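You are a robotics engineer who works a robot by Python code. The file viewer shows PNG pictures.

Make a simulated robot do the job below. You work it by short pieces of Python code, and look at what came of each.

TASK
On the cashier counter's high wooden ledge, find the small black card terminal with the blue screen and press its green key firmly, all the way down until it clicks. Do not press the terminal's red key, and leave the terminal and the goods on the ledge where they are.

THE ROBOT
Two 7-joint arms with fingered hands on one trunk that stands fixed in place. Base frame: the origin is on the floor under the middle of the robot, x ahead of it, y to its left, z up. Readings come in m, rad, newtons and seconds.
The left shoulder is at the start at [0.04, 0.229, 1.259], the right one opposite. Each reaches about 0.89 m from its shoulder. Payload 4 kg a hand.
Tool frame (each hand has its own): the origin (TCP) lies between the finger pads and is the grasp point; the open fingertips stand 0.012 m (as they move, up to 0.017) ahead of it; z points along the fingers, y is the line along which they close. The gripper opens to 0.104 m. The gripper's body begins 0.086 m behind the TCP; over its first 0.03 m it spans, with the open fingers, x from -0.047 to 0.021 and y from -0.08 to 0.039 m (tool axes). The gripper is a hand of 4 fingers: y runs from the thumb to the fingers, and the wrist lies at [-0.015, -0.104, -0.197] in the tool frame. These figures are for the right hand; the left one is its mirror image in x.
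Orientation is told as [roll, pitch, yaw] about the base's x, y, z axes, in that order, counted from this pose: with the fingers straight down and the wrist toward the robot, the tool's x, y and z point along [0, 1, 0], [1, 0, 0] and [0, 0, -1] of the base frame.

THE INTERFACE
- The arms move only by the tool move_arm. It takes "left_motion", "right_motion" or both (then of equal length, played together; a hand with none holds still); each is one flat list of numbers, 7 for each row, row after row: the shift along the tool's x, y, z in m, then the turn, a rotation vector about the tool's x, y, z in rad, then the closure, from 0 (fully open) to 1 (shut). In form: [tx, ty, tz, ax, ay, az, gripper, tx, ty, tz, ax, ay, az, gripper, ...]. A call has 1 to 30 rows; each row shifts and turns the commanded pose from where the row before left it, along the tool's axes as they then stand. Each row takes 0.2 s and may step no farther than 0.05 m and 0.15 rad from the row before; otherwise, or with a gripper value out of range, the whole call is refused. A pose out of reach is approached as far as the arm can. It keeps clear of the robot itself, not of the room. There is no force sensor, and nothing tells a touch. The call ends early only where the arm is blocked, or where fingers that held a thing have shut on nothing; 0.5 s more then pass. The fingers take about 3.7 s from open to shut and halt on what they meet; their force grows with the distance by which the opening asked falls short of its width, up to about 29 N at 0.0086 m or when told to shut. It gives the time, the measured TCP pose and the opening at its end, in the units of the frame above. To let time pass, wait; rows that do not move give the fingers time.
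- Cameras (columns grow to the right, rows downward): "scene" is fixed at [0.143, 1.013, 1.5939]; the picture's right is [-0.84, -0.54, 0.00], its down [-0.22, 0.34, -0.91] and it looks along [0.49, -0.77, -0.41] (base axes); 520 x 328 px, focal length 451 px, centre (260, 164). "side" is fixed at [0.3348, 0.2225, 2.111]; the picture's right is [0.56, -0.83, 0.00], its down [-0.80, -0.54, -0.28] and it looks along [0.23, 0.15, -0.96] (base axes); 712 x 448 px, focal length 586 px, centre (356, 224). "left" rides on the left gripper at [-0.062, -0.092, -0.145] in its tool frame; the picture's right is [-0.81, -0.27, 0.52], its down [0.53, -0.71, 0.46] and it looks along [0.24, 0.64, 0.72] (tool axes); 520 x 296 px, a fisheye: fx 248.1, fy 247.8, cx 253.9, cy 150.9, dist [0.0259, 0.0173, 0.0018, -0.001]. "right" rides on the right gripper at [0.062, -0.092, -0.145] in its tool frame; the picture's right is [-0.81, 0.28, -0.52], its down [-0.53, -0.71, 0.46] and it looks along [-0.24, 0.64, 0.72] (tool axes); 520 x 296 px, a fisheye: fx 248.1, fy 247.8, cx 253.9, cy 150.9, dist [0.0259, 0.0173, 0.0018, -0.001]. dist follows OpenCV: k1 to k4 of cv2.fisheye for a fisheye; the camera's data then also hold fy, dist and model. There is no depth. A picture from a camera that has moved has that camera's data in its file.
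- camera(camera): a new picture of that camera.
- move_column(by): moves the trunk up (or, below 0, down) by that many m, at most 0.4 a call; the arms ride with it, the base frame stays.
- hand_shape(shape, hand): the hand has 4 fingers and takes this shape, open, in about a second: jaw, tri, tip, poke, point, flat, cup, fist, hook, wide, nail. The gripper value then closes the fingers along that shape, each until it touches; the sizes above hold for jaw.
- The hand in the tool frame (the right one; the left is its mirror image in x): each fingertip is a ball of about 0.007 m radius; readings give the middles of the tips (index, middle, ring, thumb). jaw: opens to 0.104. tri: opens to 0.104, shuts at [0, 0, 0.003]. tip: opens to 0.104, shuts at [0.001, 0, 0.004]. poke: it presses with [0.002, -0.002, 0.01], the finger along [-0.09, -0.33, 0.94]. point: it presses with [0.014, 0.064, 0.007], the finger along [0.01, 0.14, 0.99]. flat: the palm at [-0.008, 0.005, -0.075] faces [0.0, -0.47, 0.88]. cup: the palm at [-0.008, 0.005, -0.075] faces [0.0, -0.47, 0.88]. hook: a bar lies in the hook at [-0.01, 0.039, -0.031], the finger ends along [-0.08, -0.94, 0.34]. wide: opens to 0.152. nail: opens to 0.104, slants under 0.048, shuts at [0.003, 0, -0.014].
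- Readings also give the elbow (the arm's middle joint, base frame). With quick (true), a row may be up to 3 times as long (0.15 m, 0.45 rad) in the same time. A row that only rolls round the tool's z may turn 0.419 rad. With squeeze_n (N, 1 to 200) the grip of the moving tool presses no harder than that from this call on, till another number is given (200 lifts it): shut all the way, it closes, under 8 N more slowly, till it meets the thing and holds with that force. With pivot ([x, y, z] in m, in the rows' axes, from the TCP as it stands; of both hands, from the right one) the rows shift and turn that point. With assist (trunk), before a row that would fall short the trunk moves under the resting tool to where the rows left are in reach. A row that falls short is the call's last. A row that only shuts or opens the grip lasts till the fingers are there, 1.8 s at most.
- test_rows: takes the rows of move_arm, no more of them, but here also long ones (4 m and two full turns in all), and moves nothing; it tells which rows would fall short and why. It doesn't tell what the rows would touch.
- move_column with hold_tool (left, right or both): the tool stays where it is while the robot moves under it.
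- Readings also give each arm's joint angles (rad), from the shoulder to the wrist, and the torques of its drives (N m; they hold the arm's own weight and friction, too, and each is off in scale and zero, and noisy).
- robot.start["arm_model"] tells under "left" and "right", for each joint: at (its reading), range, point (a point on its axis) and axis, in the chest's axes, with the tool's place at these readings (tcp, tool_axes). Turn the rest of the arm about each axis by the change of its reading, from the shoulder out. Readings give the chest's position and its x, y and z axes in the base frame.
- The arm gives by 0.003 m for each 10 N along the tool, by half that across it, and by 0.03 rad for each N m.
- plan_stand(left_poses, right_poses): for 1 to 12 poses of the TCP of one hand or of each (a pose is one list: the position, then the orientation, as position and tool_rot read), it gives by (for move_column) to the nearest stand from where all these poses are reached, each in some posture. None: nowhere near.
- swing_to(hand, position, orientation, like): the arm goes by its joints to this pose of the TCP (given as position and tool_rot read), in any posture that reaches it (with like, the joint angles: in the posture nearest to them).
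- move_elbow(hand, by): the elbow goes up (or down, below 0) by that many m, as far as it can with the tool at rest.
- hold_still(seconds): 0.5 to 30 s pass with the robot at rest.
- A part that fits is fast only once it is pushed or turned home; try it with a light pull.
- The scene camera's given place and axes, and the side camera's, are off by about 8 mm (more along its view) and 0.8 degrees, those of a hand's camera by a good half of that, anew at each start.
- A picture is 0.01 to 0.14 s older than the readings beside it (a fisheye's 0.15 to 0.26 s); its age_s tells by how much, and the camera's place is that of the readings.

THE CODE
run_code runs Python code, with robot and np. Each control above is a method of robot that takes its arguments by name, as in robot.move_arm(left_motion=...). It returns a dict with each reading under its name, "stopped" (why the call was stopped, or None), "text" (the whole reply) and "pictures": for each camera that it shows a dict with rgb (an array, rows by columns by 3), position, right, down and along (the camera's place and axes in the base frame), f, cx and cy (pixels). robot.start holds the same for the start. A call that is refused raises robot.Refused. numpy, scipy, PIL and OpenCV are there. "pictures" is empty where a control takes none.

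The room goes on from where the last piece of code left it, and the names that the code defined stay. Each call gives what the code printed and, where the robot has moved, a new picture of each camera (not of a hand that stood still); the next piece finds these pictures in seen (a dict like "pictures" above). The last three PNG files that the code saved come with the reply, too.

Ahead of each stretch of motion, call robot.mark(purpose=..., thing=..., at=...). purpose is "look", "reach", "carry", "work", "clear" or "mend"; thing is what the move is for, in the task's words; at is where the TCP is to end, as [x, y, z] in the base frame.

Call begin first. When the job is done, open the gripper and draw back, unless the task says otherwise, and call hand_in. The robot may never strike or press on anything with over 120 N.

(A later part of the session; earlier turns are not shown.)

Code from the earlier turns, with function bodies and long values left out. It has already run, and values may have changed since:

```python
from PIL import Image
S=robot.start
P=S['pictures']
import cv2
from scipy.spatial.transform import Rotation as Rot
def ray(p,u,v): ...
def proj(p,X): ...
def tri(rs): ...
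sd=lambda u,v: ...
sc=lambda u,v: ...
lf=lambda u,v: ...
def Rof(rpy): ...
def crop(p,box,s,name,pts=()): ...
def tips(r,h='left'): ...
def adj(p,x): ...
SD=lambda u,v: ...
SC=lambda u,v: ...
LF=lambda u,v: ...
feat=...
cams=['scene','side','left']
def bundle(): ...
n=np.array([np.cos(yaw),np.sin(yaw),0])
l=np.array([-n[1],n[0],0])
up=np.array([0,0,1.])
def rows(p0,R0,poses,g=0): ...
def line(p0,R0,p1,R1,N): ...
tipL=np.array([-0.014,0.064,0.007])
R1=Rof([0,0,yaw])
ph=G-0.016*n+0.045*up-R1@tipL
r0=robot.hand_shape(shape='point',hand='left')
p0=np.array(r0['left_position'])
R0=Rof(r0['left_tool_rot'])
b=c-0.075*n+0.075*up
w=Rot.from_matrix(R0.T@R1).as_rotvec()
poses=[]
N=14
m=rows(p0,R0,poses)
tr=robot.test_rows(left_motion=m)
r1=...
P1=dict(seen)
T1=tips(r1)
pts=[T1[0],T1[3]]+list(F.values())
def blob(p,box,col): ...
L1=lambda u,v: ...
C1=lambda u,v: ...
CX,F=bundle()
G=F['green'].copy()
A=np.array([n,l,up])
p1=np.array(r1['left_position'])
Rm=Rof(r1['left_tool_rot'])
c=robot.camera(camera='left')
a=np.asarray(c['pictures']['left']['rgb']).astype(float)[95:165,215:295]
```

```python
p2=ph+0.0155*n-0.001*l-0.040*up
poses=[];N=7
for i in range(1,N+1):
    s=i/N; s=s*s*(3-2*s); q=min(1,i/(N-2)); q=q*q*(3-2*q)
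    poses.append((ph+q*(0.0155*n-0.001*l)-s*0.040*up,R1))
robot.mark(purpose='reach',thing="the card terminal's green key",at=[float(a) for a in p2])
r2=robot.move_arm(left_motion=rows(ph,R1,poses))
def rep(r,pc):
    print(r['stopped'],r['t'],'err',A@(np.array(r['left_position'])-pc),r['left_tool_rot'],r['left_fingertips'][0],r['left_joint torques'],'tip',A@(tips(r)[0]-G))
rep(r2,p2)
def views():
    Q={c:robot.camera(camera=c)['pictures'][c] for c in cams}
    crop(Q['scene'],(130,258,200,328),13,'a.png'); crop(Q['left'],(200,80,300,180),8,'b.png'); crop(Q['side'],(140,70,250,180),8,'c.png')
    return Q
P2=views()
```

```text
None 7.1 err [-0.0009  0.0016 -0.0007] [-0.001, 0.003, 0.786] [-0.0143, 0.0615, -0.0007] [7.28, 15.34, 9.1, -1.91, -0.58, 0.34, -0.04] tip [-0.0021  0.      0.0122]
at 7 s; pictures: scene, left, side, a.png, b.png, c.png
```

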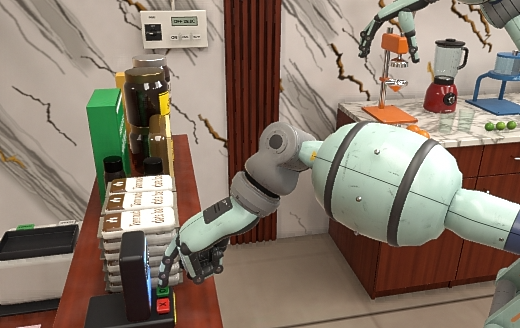

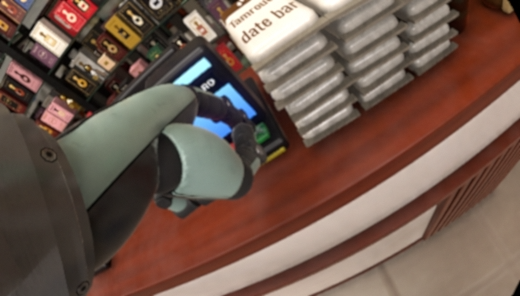

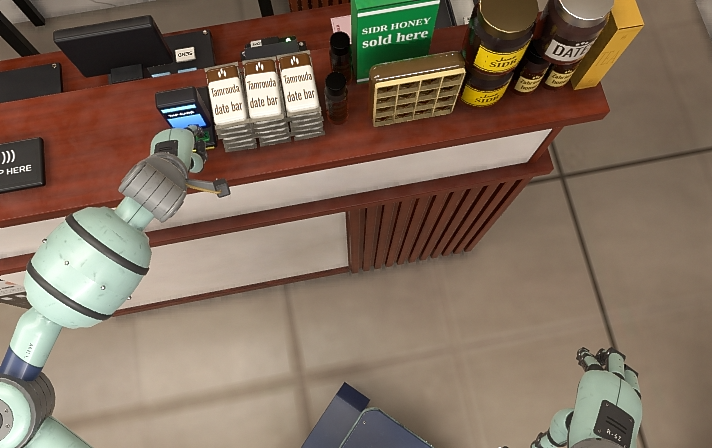

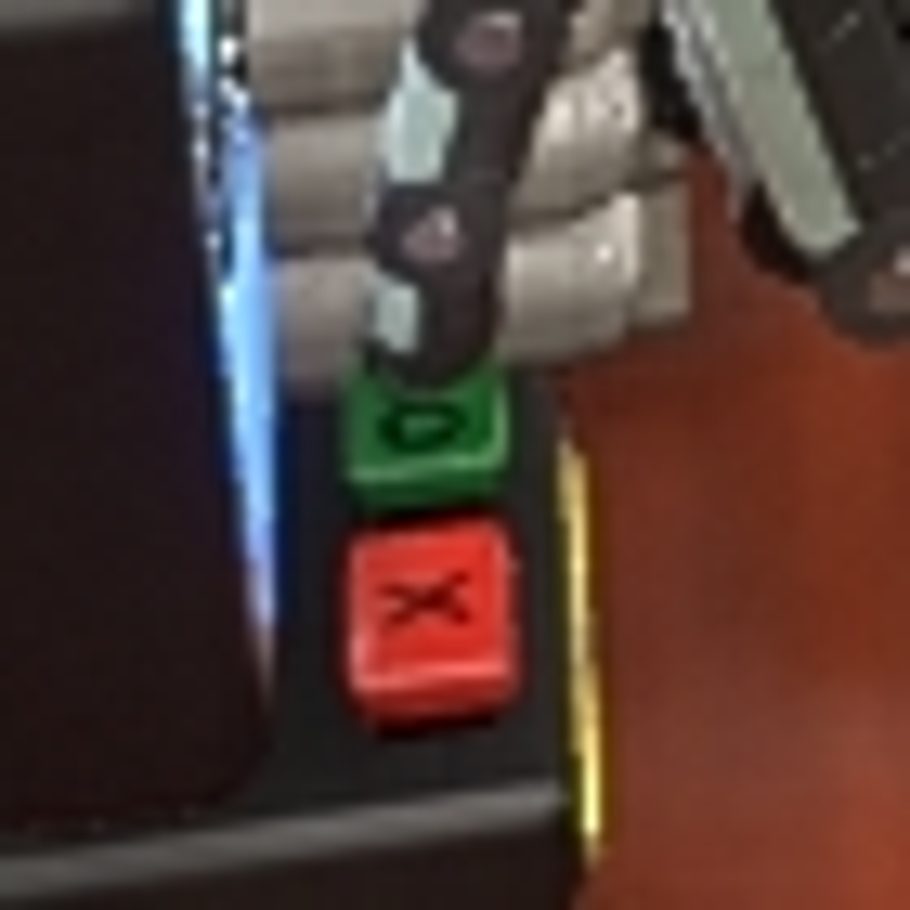

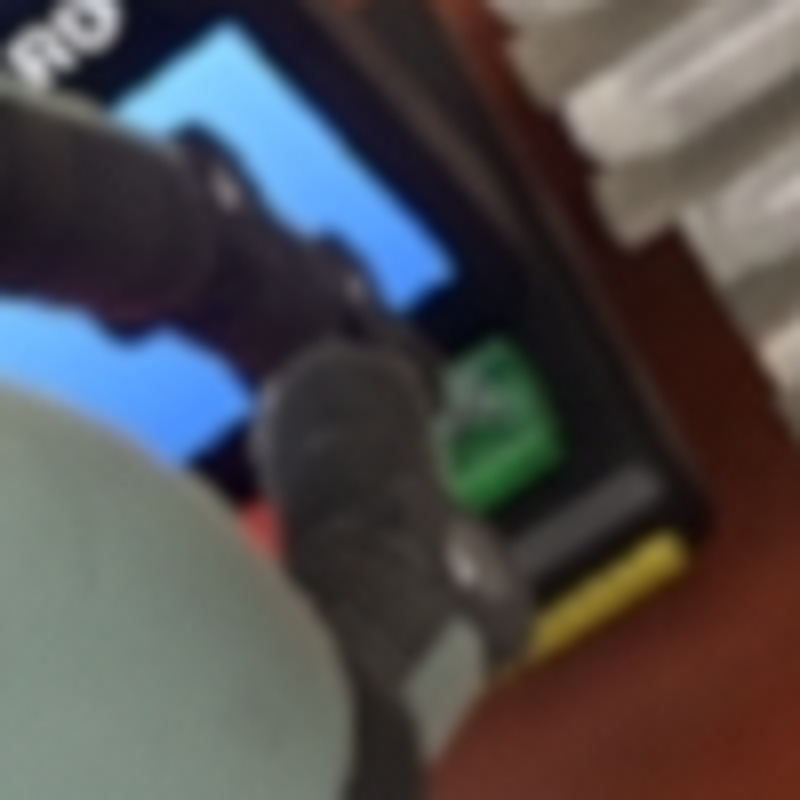

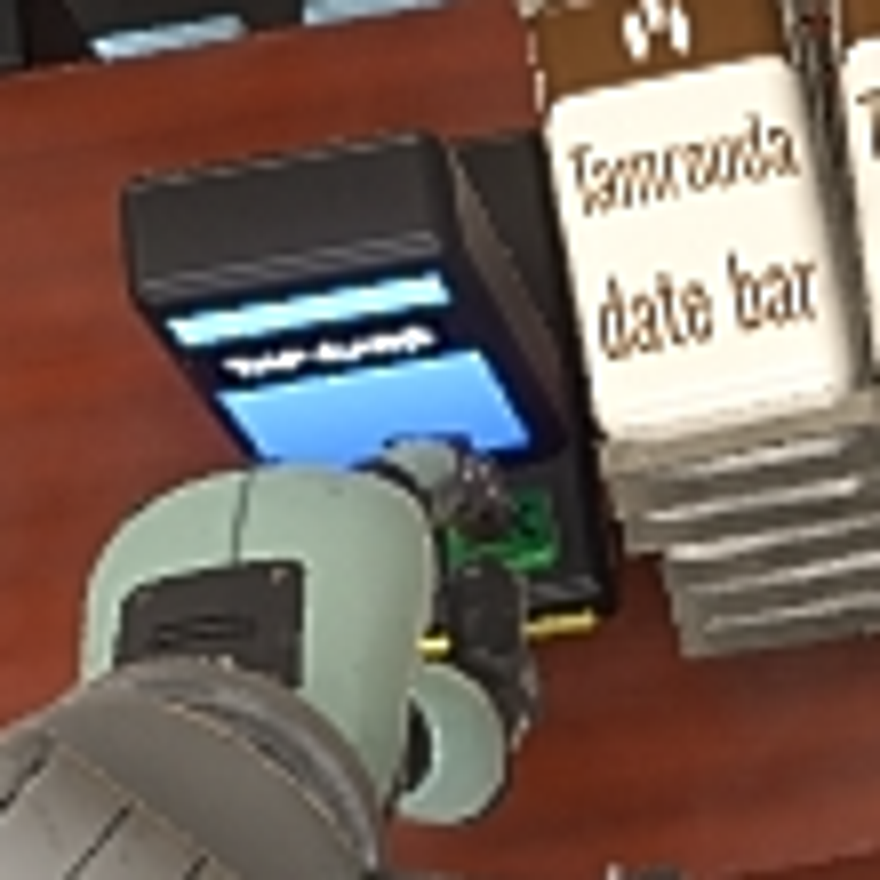

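```python
p3=p2-0.012*up
robot.mark(purpose='work',thing="the card terminal's green key",at=[float(a) for a in p3])
r3=robot.move_arm(left_motion=rows(p2,R1,[(p2+(p3-p2)*i/6,R1) for i in range(1,7)]))
rep(r3,p3)
def jac(r):
    M=S['arm_model']['left']; q=np.array(r['left_joint angles'])-np.array(M['at'])
    pts=np.array(M['point']+[M['tcp']],float); ax=np.array(M['axis'],float)
    for i in range(7):
        Rr=Rot.from_rotvec(ax[i]*q[i]).as_matrix()
        pts[i+1:]=(pts[i+1:]-pts[i])@Rr.T+pts[i]; ax[i+1:]=ax[i+1:]@Rr.T
    C=np.array(r['chest axes']).T; pts=pts@C.T+np.array(r['chest position']); ax=ax@C.T
    X=tips(r)[0]
    return np.array([np.cross(ax[i],X-pts[i]) for i in range(7)])
def force(r):
    d=np.array(r['left_joint torques'])-np.array(r2['left_joint torques']); J=jac(r); w=np.array([1,1,1,1,3,3,3.])
    f=np.linalg.lstsq(J*w[:,None],d*w,rcond=None)[0]; print('force',A@f,'res',d-J@f)
force(r3)
P3=views()
```

```text
None 8.7 err [-0.0016  0.0028  0.0023] [-0.003, -0.006, 0.786] [-0.013, 0.0631, 0.0] [5.66, 13.55, 7.3, -1.45, -0.28, 0.15, -0.09] tip [-0.0012  0.0024  0.003 ]
force [ 1.5317 -0.8526 -3.9038] res [ 0.1663 -0.0548 -0.1382  0.1256 -0.0216  0.0003  0.0115]
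at 9 s; pictures: scene, left, side, a.png, b.png, c.png
```

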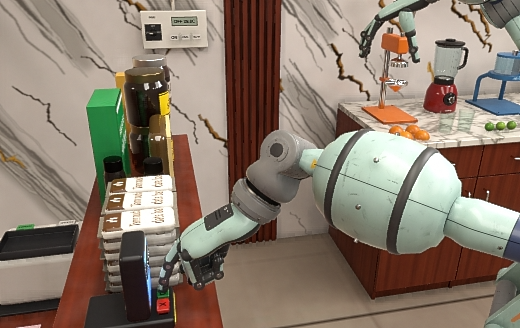

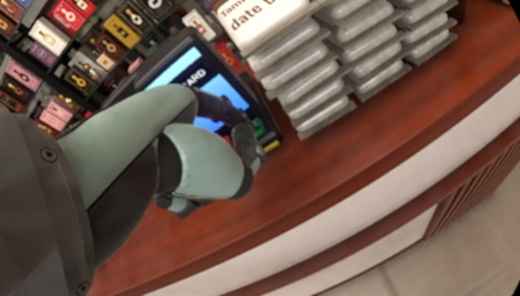

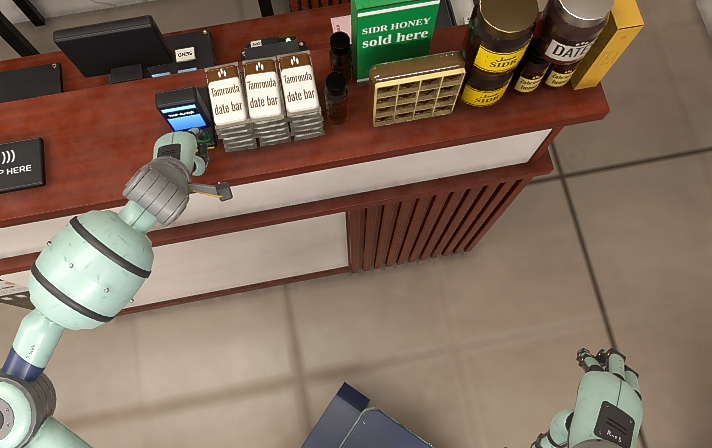

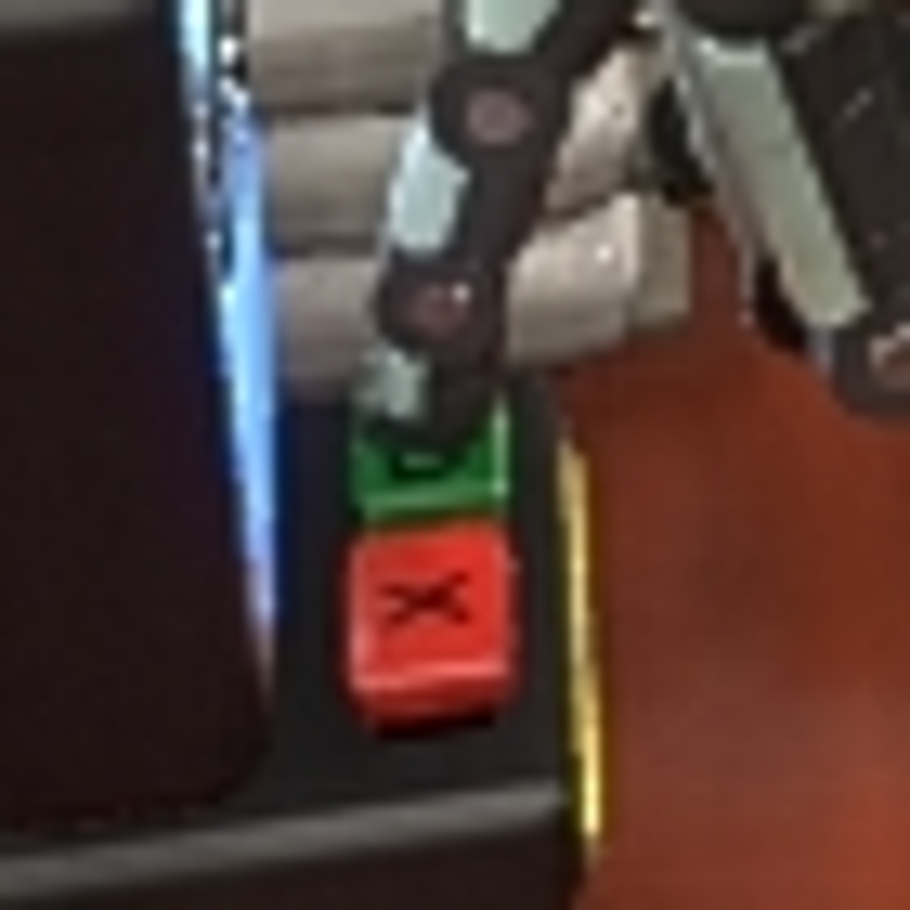

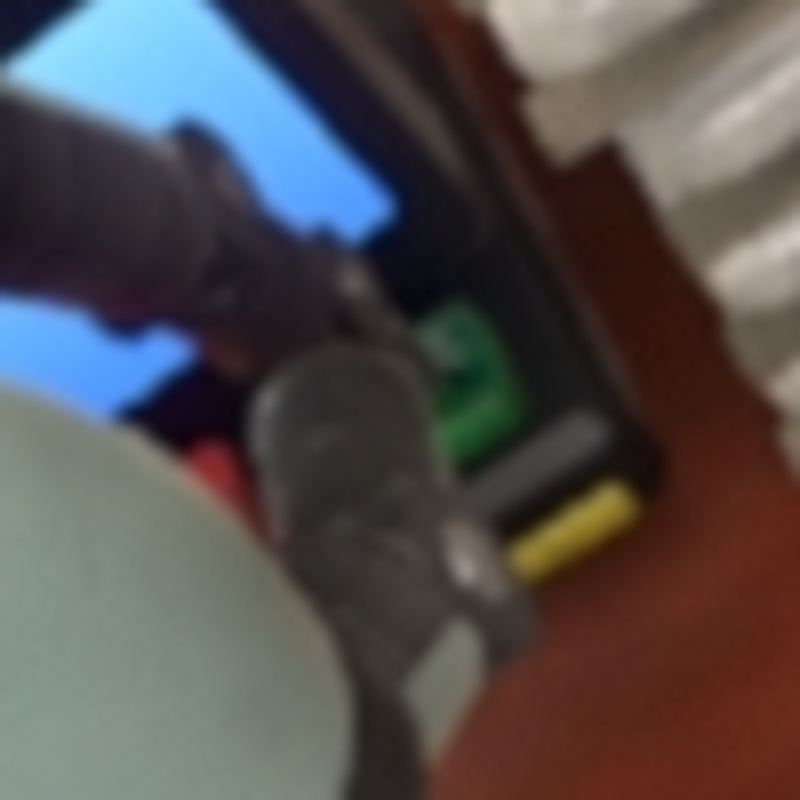

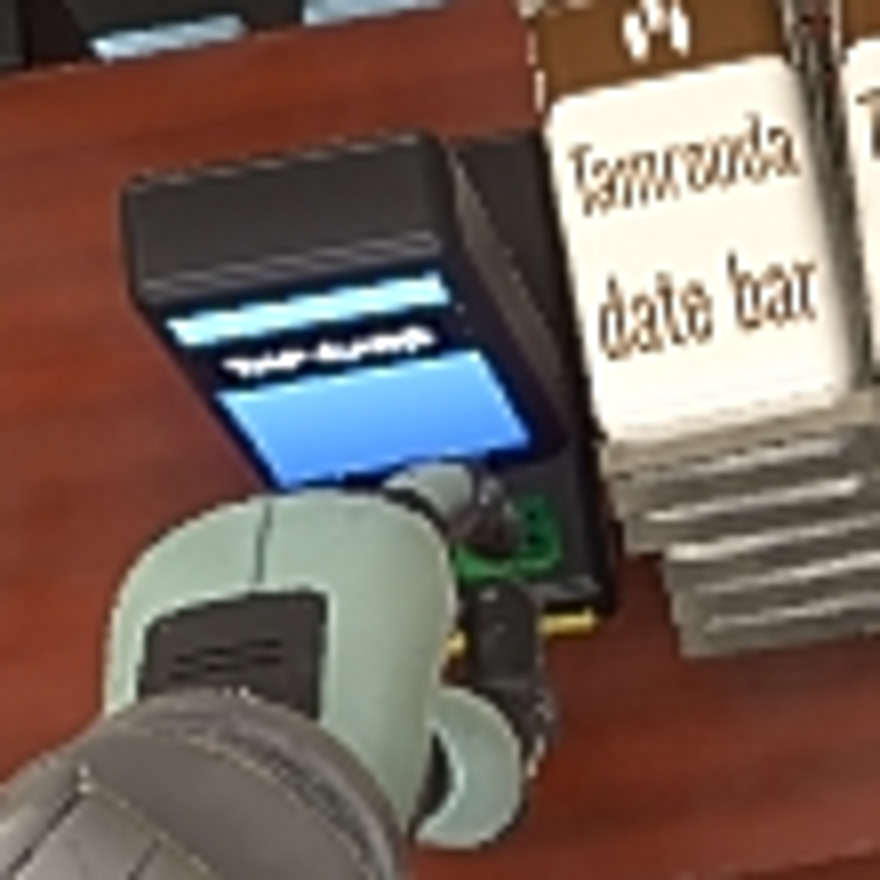

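```python
p4=p3-0.006*up
robot.mark(purpose='work',thing="the card terminal's green key",at=[float(a) for a in p4])
r4=robot.move_arm(left_motion=rows(p3,R1,[(p3+(p4-p3)*i/3,R1) for i in range(1,4)]))
rep(r4,p4); force(r4)
P4=views()
for Q in (P2,P3,P4):
    print(np.asarray(Q['scene']['rgb']).astype(float)[289:301,159:167,1].mean(1).round())
```

```text
None 9.7 err [-0.0015  0.0018  0.0065] [-0.007, -0.019, 0.788] [-0.0136, 0.0639, -0.0001] [2.37, 11.47, 5.12, -1.57, 0.35, -0.16, -0.24] tip [-0.0003  0.001   0.0022]
force [ 3.6457 -1.9233 -9.5787] res [-0.5011  0.3972  0.1967 -0.4216  0.0973  0.0336 -0.0424]
[ 59.  73.  60.  72. 121. 101.  64.  45.   5.  19.  64.  56.]
[ 70.  40.  33.  44.  65.  60. 100. 113.  59.  52.  62.  50.]
[ 64.  40.  32.  41.  62.  65. 106. 107.  55.  52.  58.  48.]
at 10 s; pictures: scene, left, side, a.png, b.png, c.png
```

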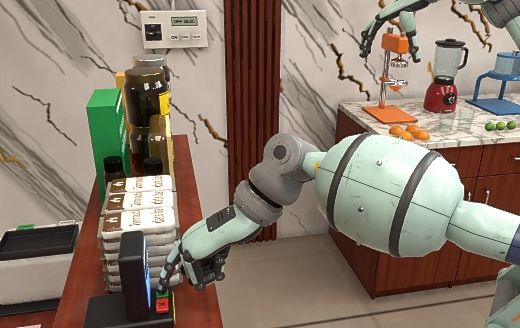

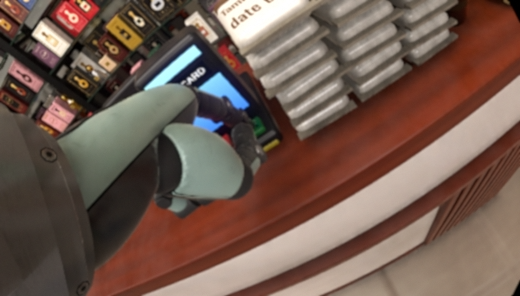

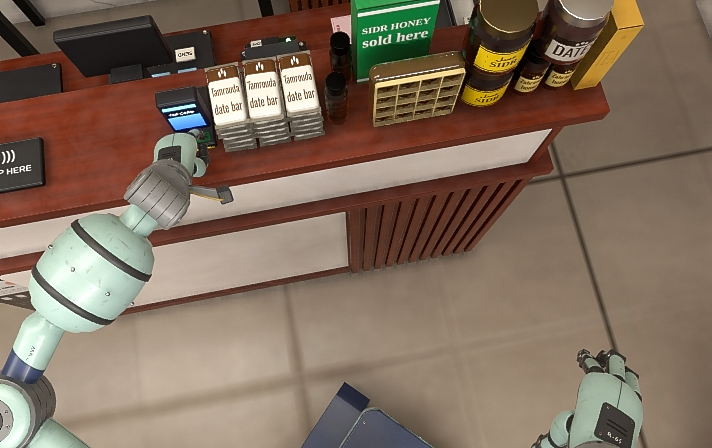

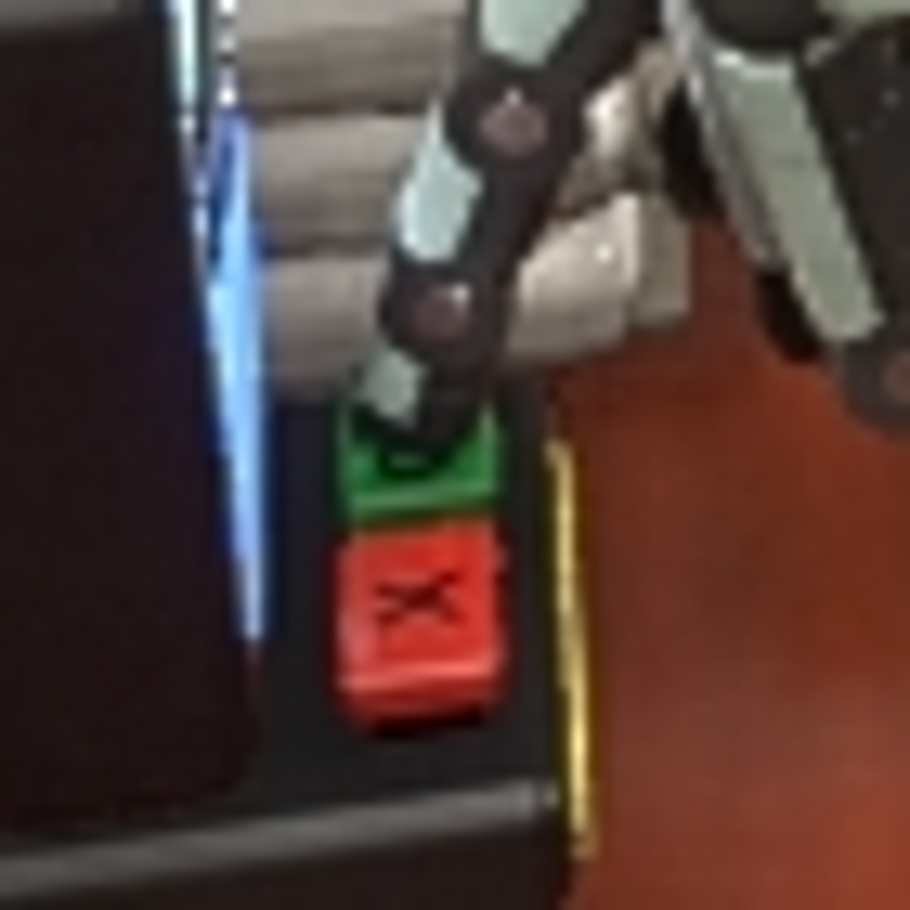

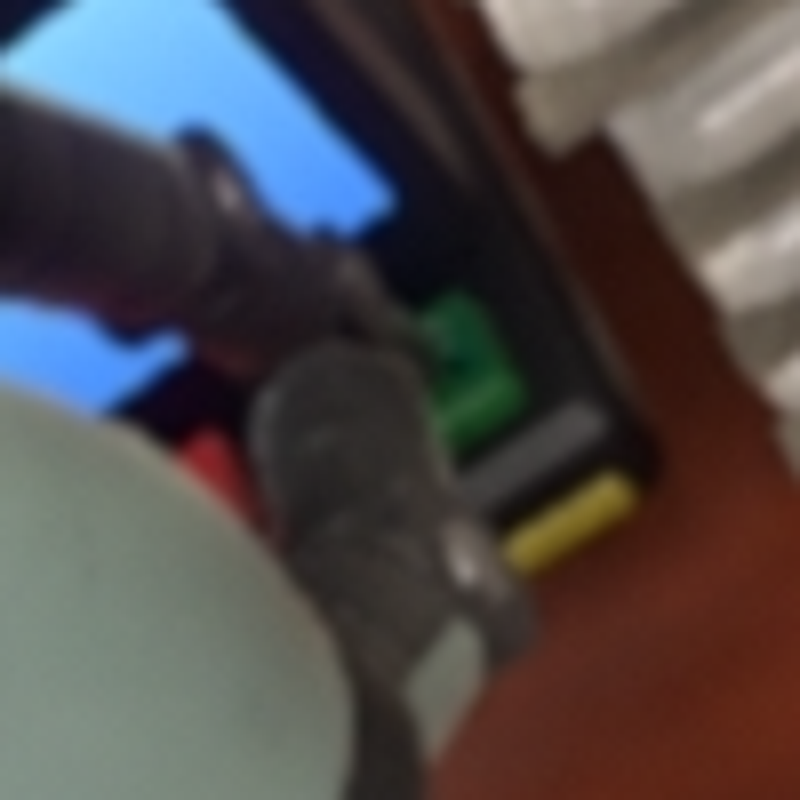

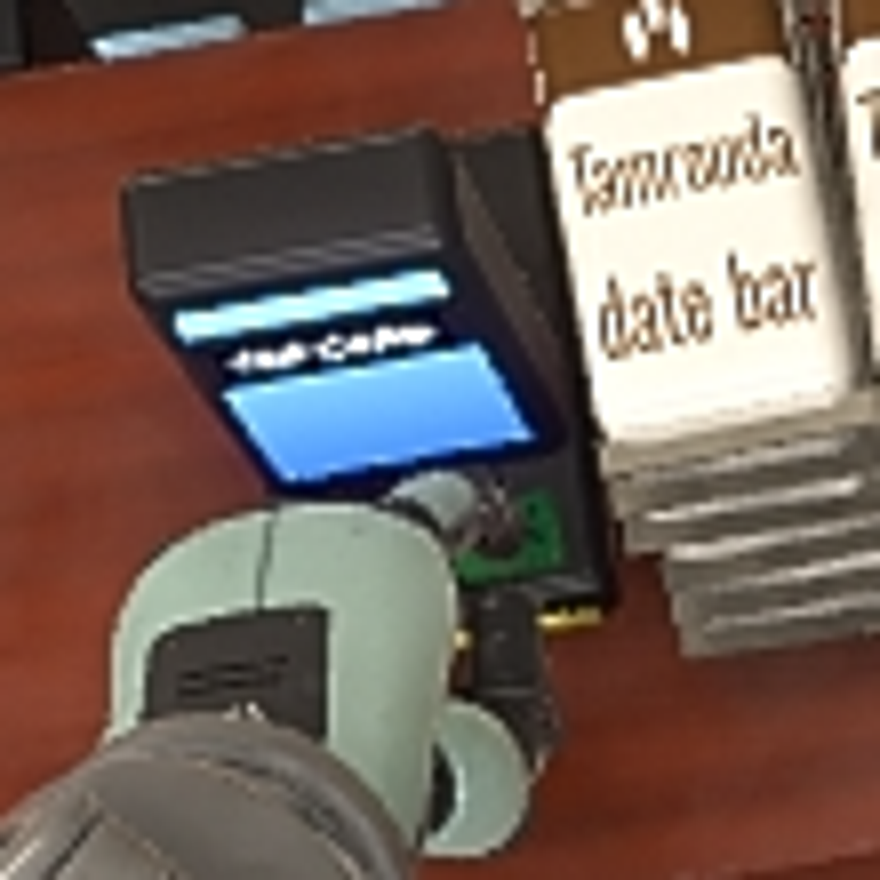

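```python
ps=adj(P['scene'],CX['scene']); pd=adj(P['side'],CX['side']); pl=adj(P1['left'],CX['left'])
X,e=tri([ray(pd,140+668/9,70+657/9),ray(pl,200+730/8,60+697/8)]); print('front edge R',A@(X-G),e)
X,e=tri([ray(pd,140+330/9,70+712/9),ray(ps,80+742/8,218+810/8)]); print('front edge L',A@(X-G),e)
X,e=tri([ray(pd,140+305/9,70+565/9),ray(ps,80+560/8,218+812/8)]); print('screen foot L',A@(X-G),e)
print('px per mm down',proj(ps,G+0.011*l-0.001*up)-proj(ps,G+0.011*l))
def avg(cam,k=8): return np.mean([np.asarray(robot.camera(camera=cam)['pictures'][cam]['rgb']).astype(float) for _ in range(k)],0)
a=avg('left')[100:165,215:295]
Image.fromarray((255*np.clip(a/150,0,1)**0.7).astype(np.uint8)).resize((960,780),Image.BICUBIC).save('a.png')
a=avg('scene')[275:328,140:190]
Image.fromarray((255*np.clip(a/170,0,1)**0.7).astype(np.uint8)).resize((800,848),Image.BICUBIC).save('b.png')
```

```text
front edge R [-0.01   -0.0157 -0.0134] [0.0003, 0.0003]
front edge L [-0.0105  0.048  -0.0121] [0.0006, 0.0006]
screen foot L [ 0.0179  0.0482 -0.007 ] [0.0006, 0.0006]
px per mm down [0.0599 0.587 ]
at 10 s; pictures: a.png, b.png
```

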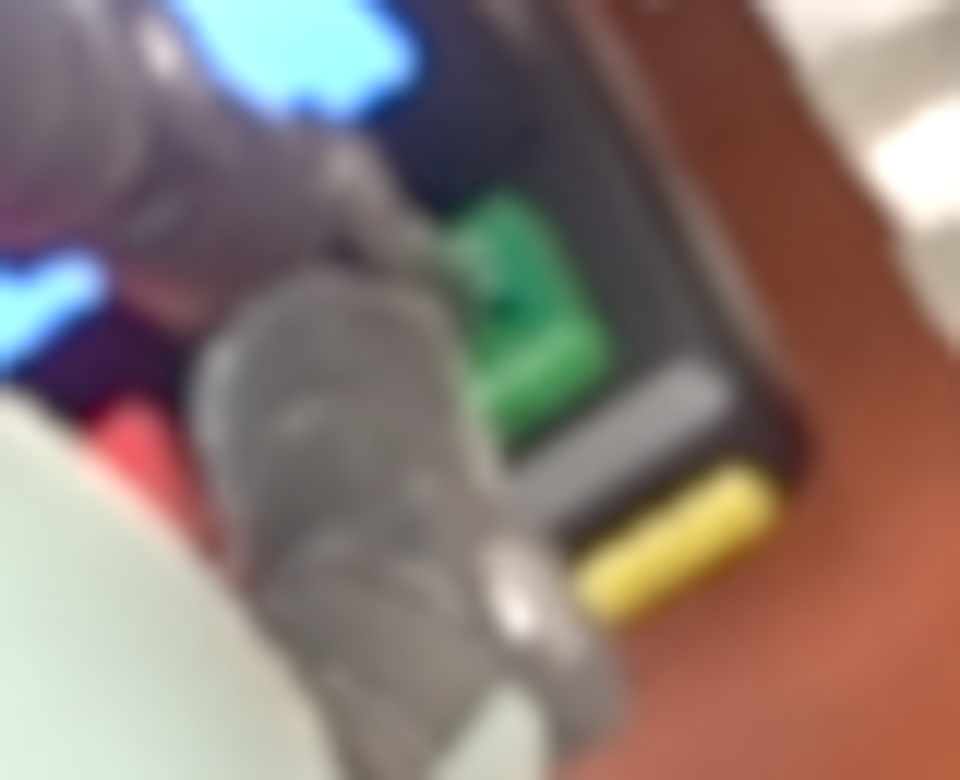

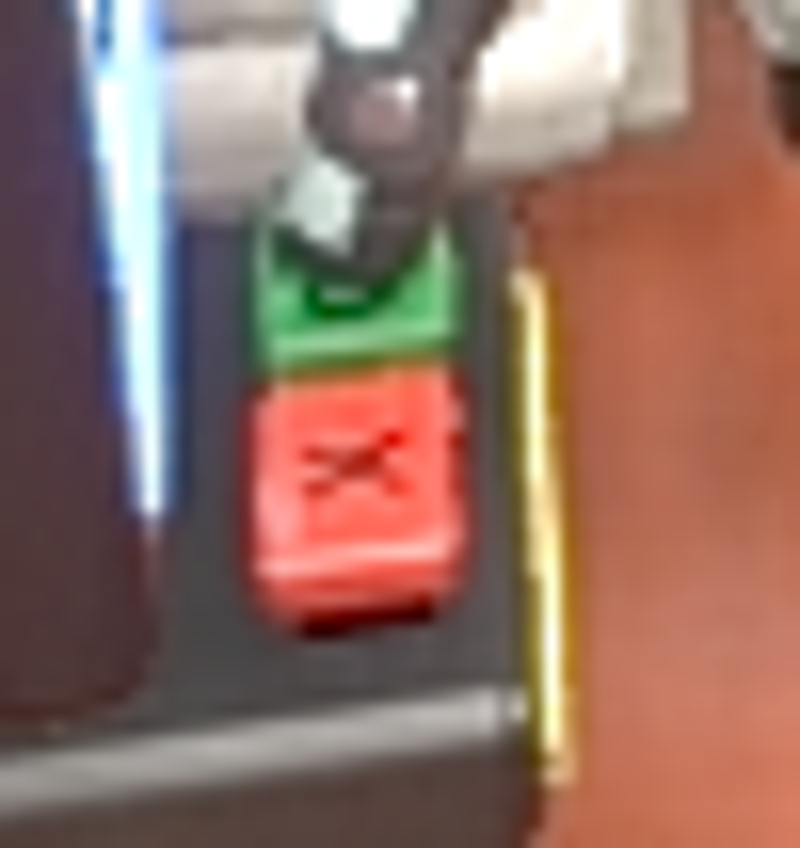

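```python
a=p4+0.020*up; b=a+0.05*up; p5=a+0.11*up-0.14*n
poses=[(p4+0.004*up,R1),(p4+0.011*up,R1),(a,R1)]
for s in (0.12,0.27,0.44,0.6,0.75,0.87,0.96,1.0):
    poses.append(((1-s)**2*a+2*s*(1-s)*b+s*s*p5,R1))
m=rows(p4,R1,poses)
tr=robot.test_rows(left_motion=m); print(tr['text'])
if 'every row is in reach' in tr['text']:
    robot.mark(purpose='clear',thing="the card terminal's green key",at=[float(x) for x in p5])
    r5=robot.move_arm(left_motion=m); rep(r5,p5)
    Q={c:robot.camera(camera=c)['pictures'][c] for c in cams}
    crop(Q['side'],(140,70,250,170),9,'a.png'); crop(Q['scene'],(80,218,220,328),8,'b.png')
    print(blob(P['side'],(190,125,215,148),'g'),blob(Q['side'],(190,125,215,148),'g'))
    print(blob(P['scene'],(150,278,175,300),'g'),blob(Q['scene'],(150,278,175,300),'g'))
    d=np.abs(np.asarray(Q['side']['rgb']).astype(float)-np.asarray(P['side']['rgb']).astype(float))
    Image.fromarray(np.clip(d*2,0,255).astype(np.uint8)).save('c.png')
```

```text
every row is in reach
left fingertips at the last pose, as now bent (base frame): [[0.429, 0.567, 1.311], [0.362, 0.533, 1.368], [0.349, 0.542, 1.373], [0.408, 0.54, 1.338]]
None 12.5 err [-0.0031  0.0008 -0.0005] [-0.002, 0.003, 0.787] [-0.0146, 0.0632, 0.0005] [2.6, 10.96, 8.01, -3.55, -0.53, 0.3, -0.13] tip [-0.1426 -0.0011  0.1232]
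(array([202.8028, 136.7125]), 126) (array([202.7909, 136.345 ]), 128)
(array([162.9743, 289.6768]), 156) (array([162.1229, 289.6407]), 158)
at 12 s; pictures: scene, left, side, a.png, b.png, c.png
```

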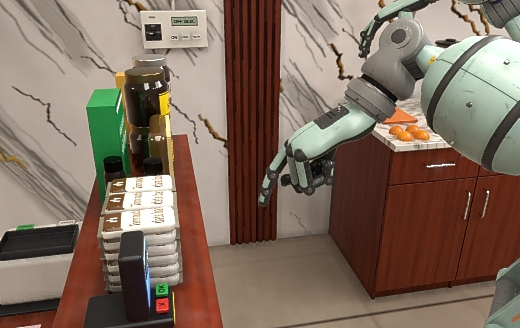

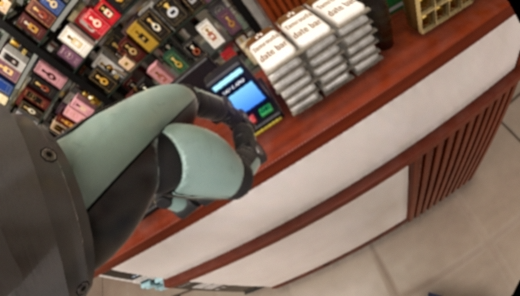

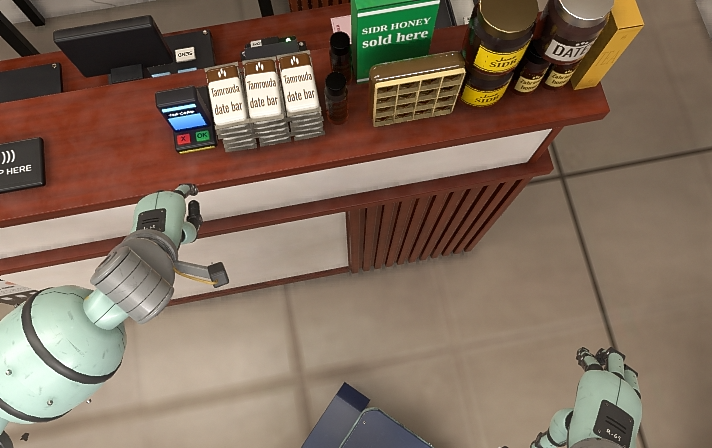

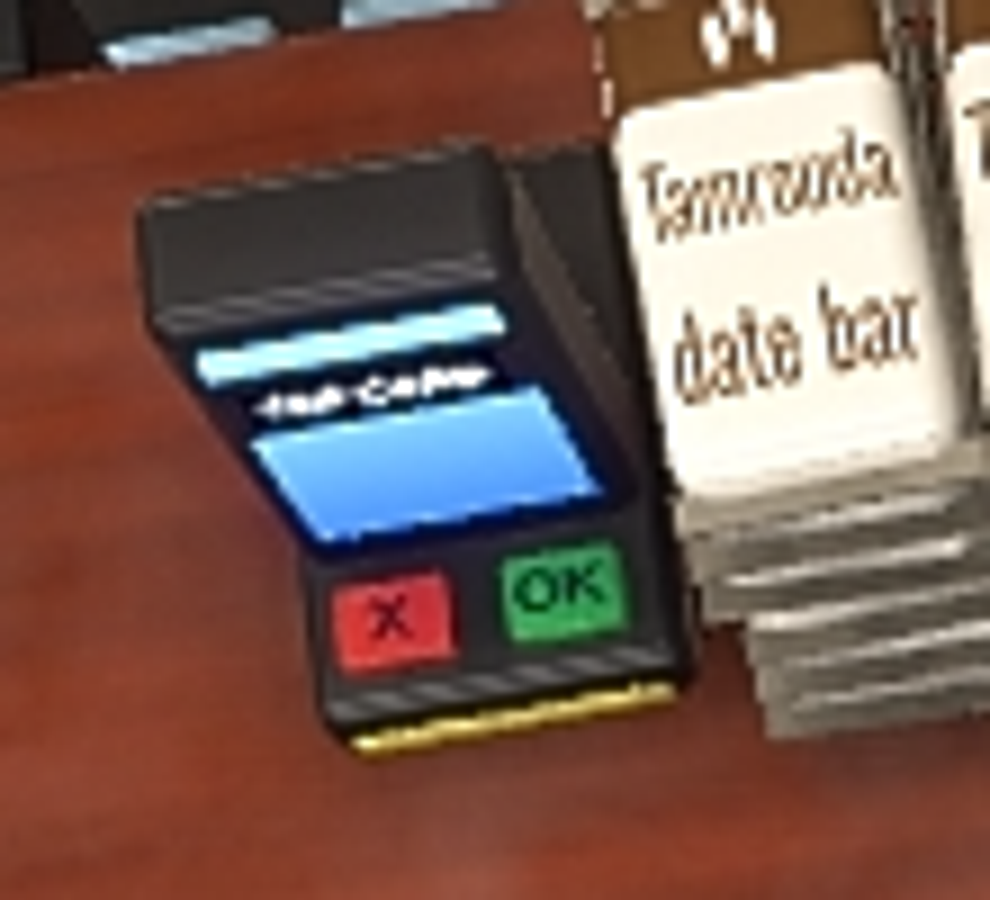

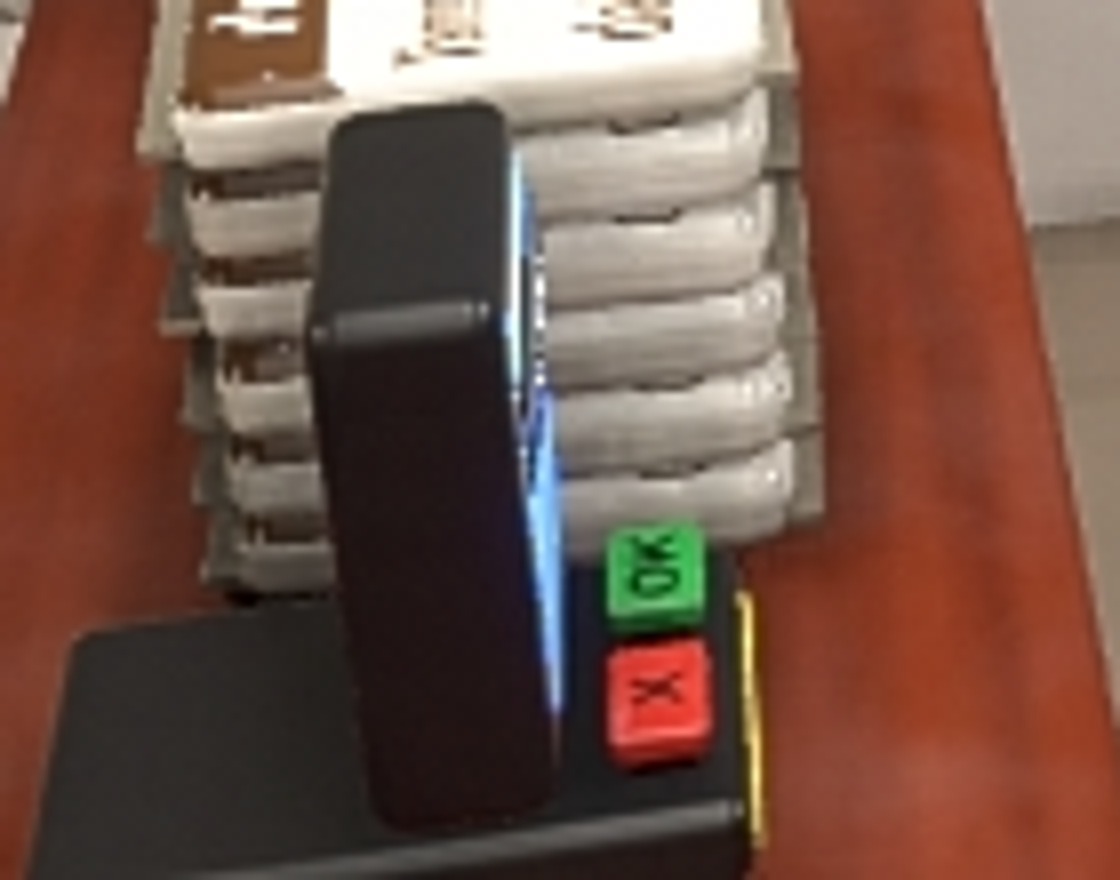

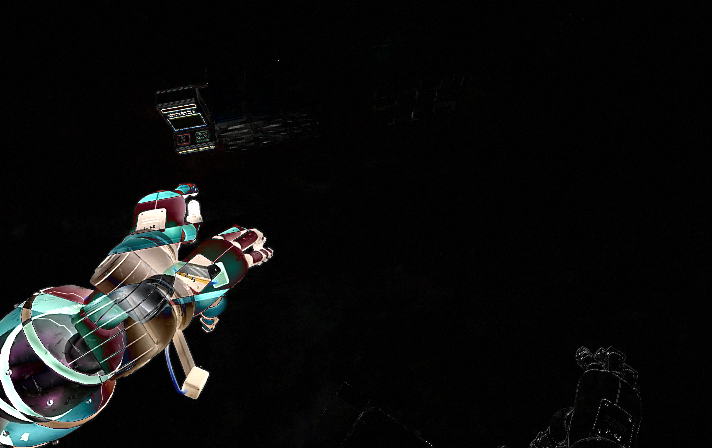

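Request:
hand_in()

```text
Handed in.
```

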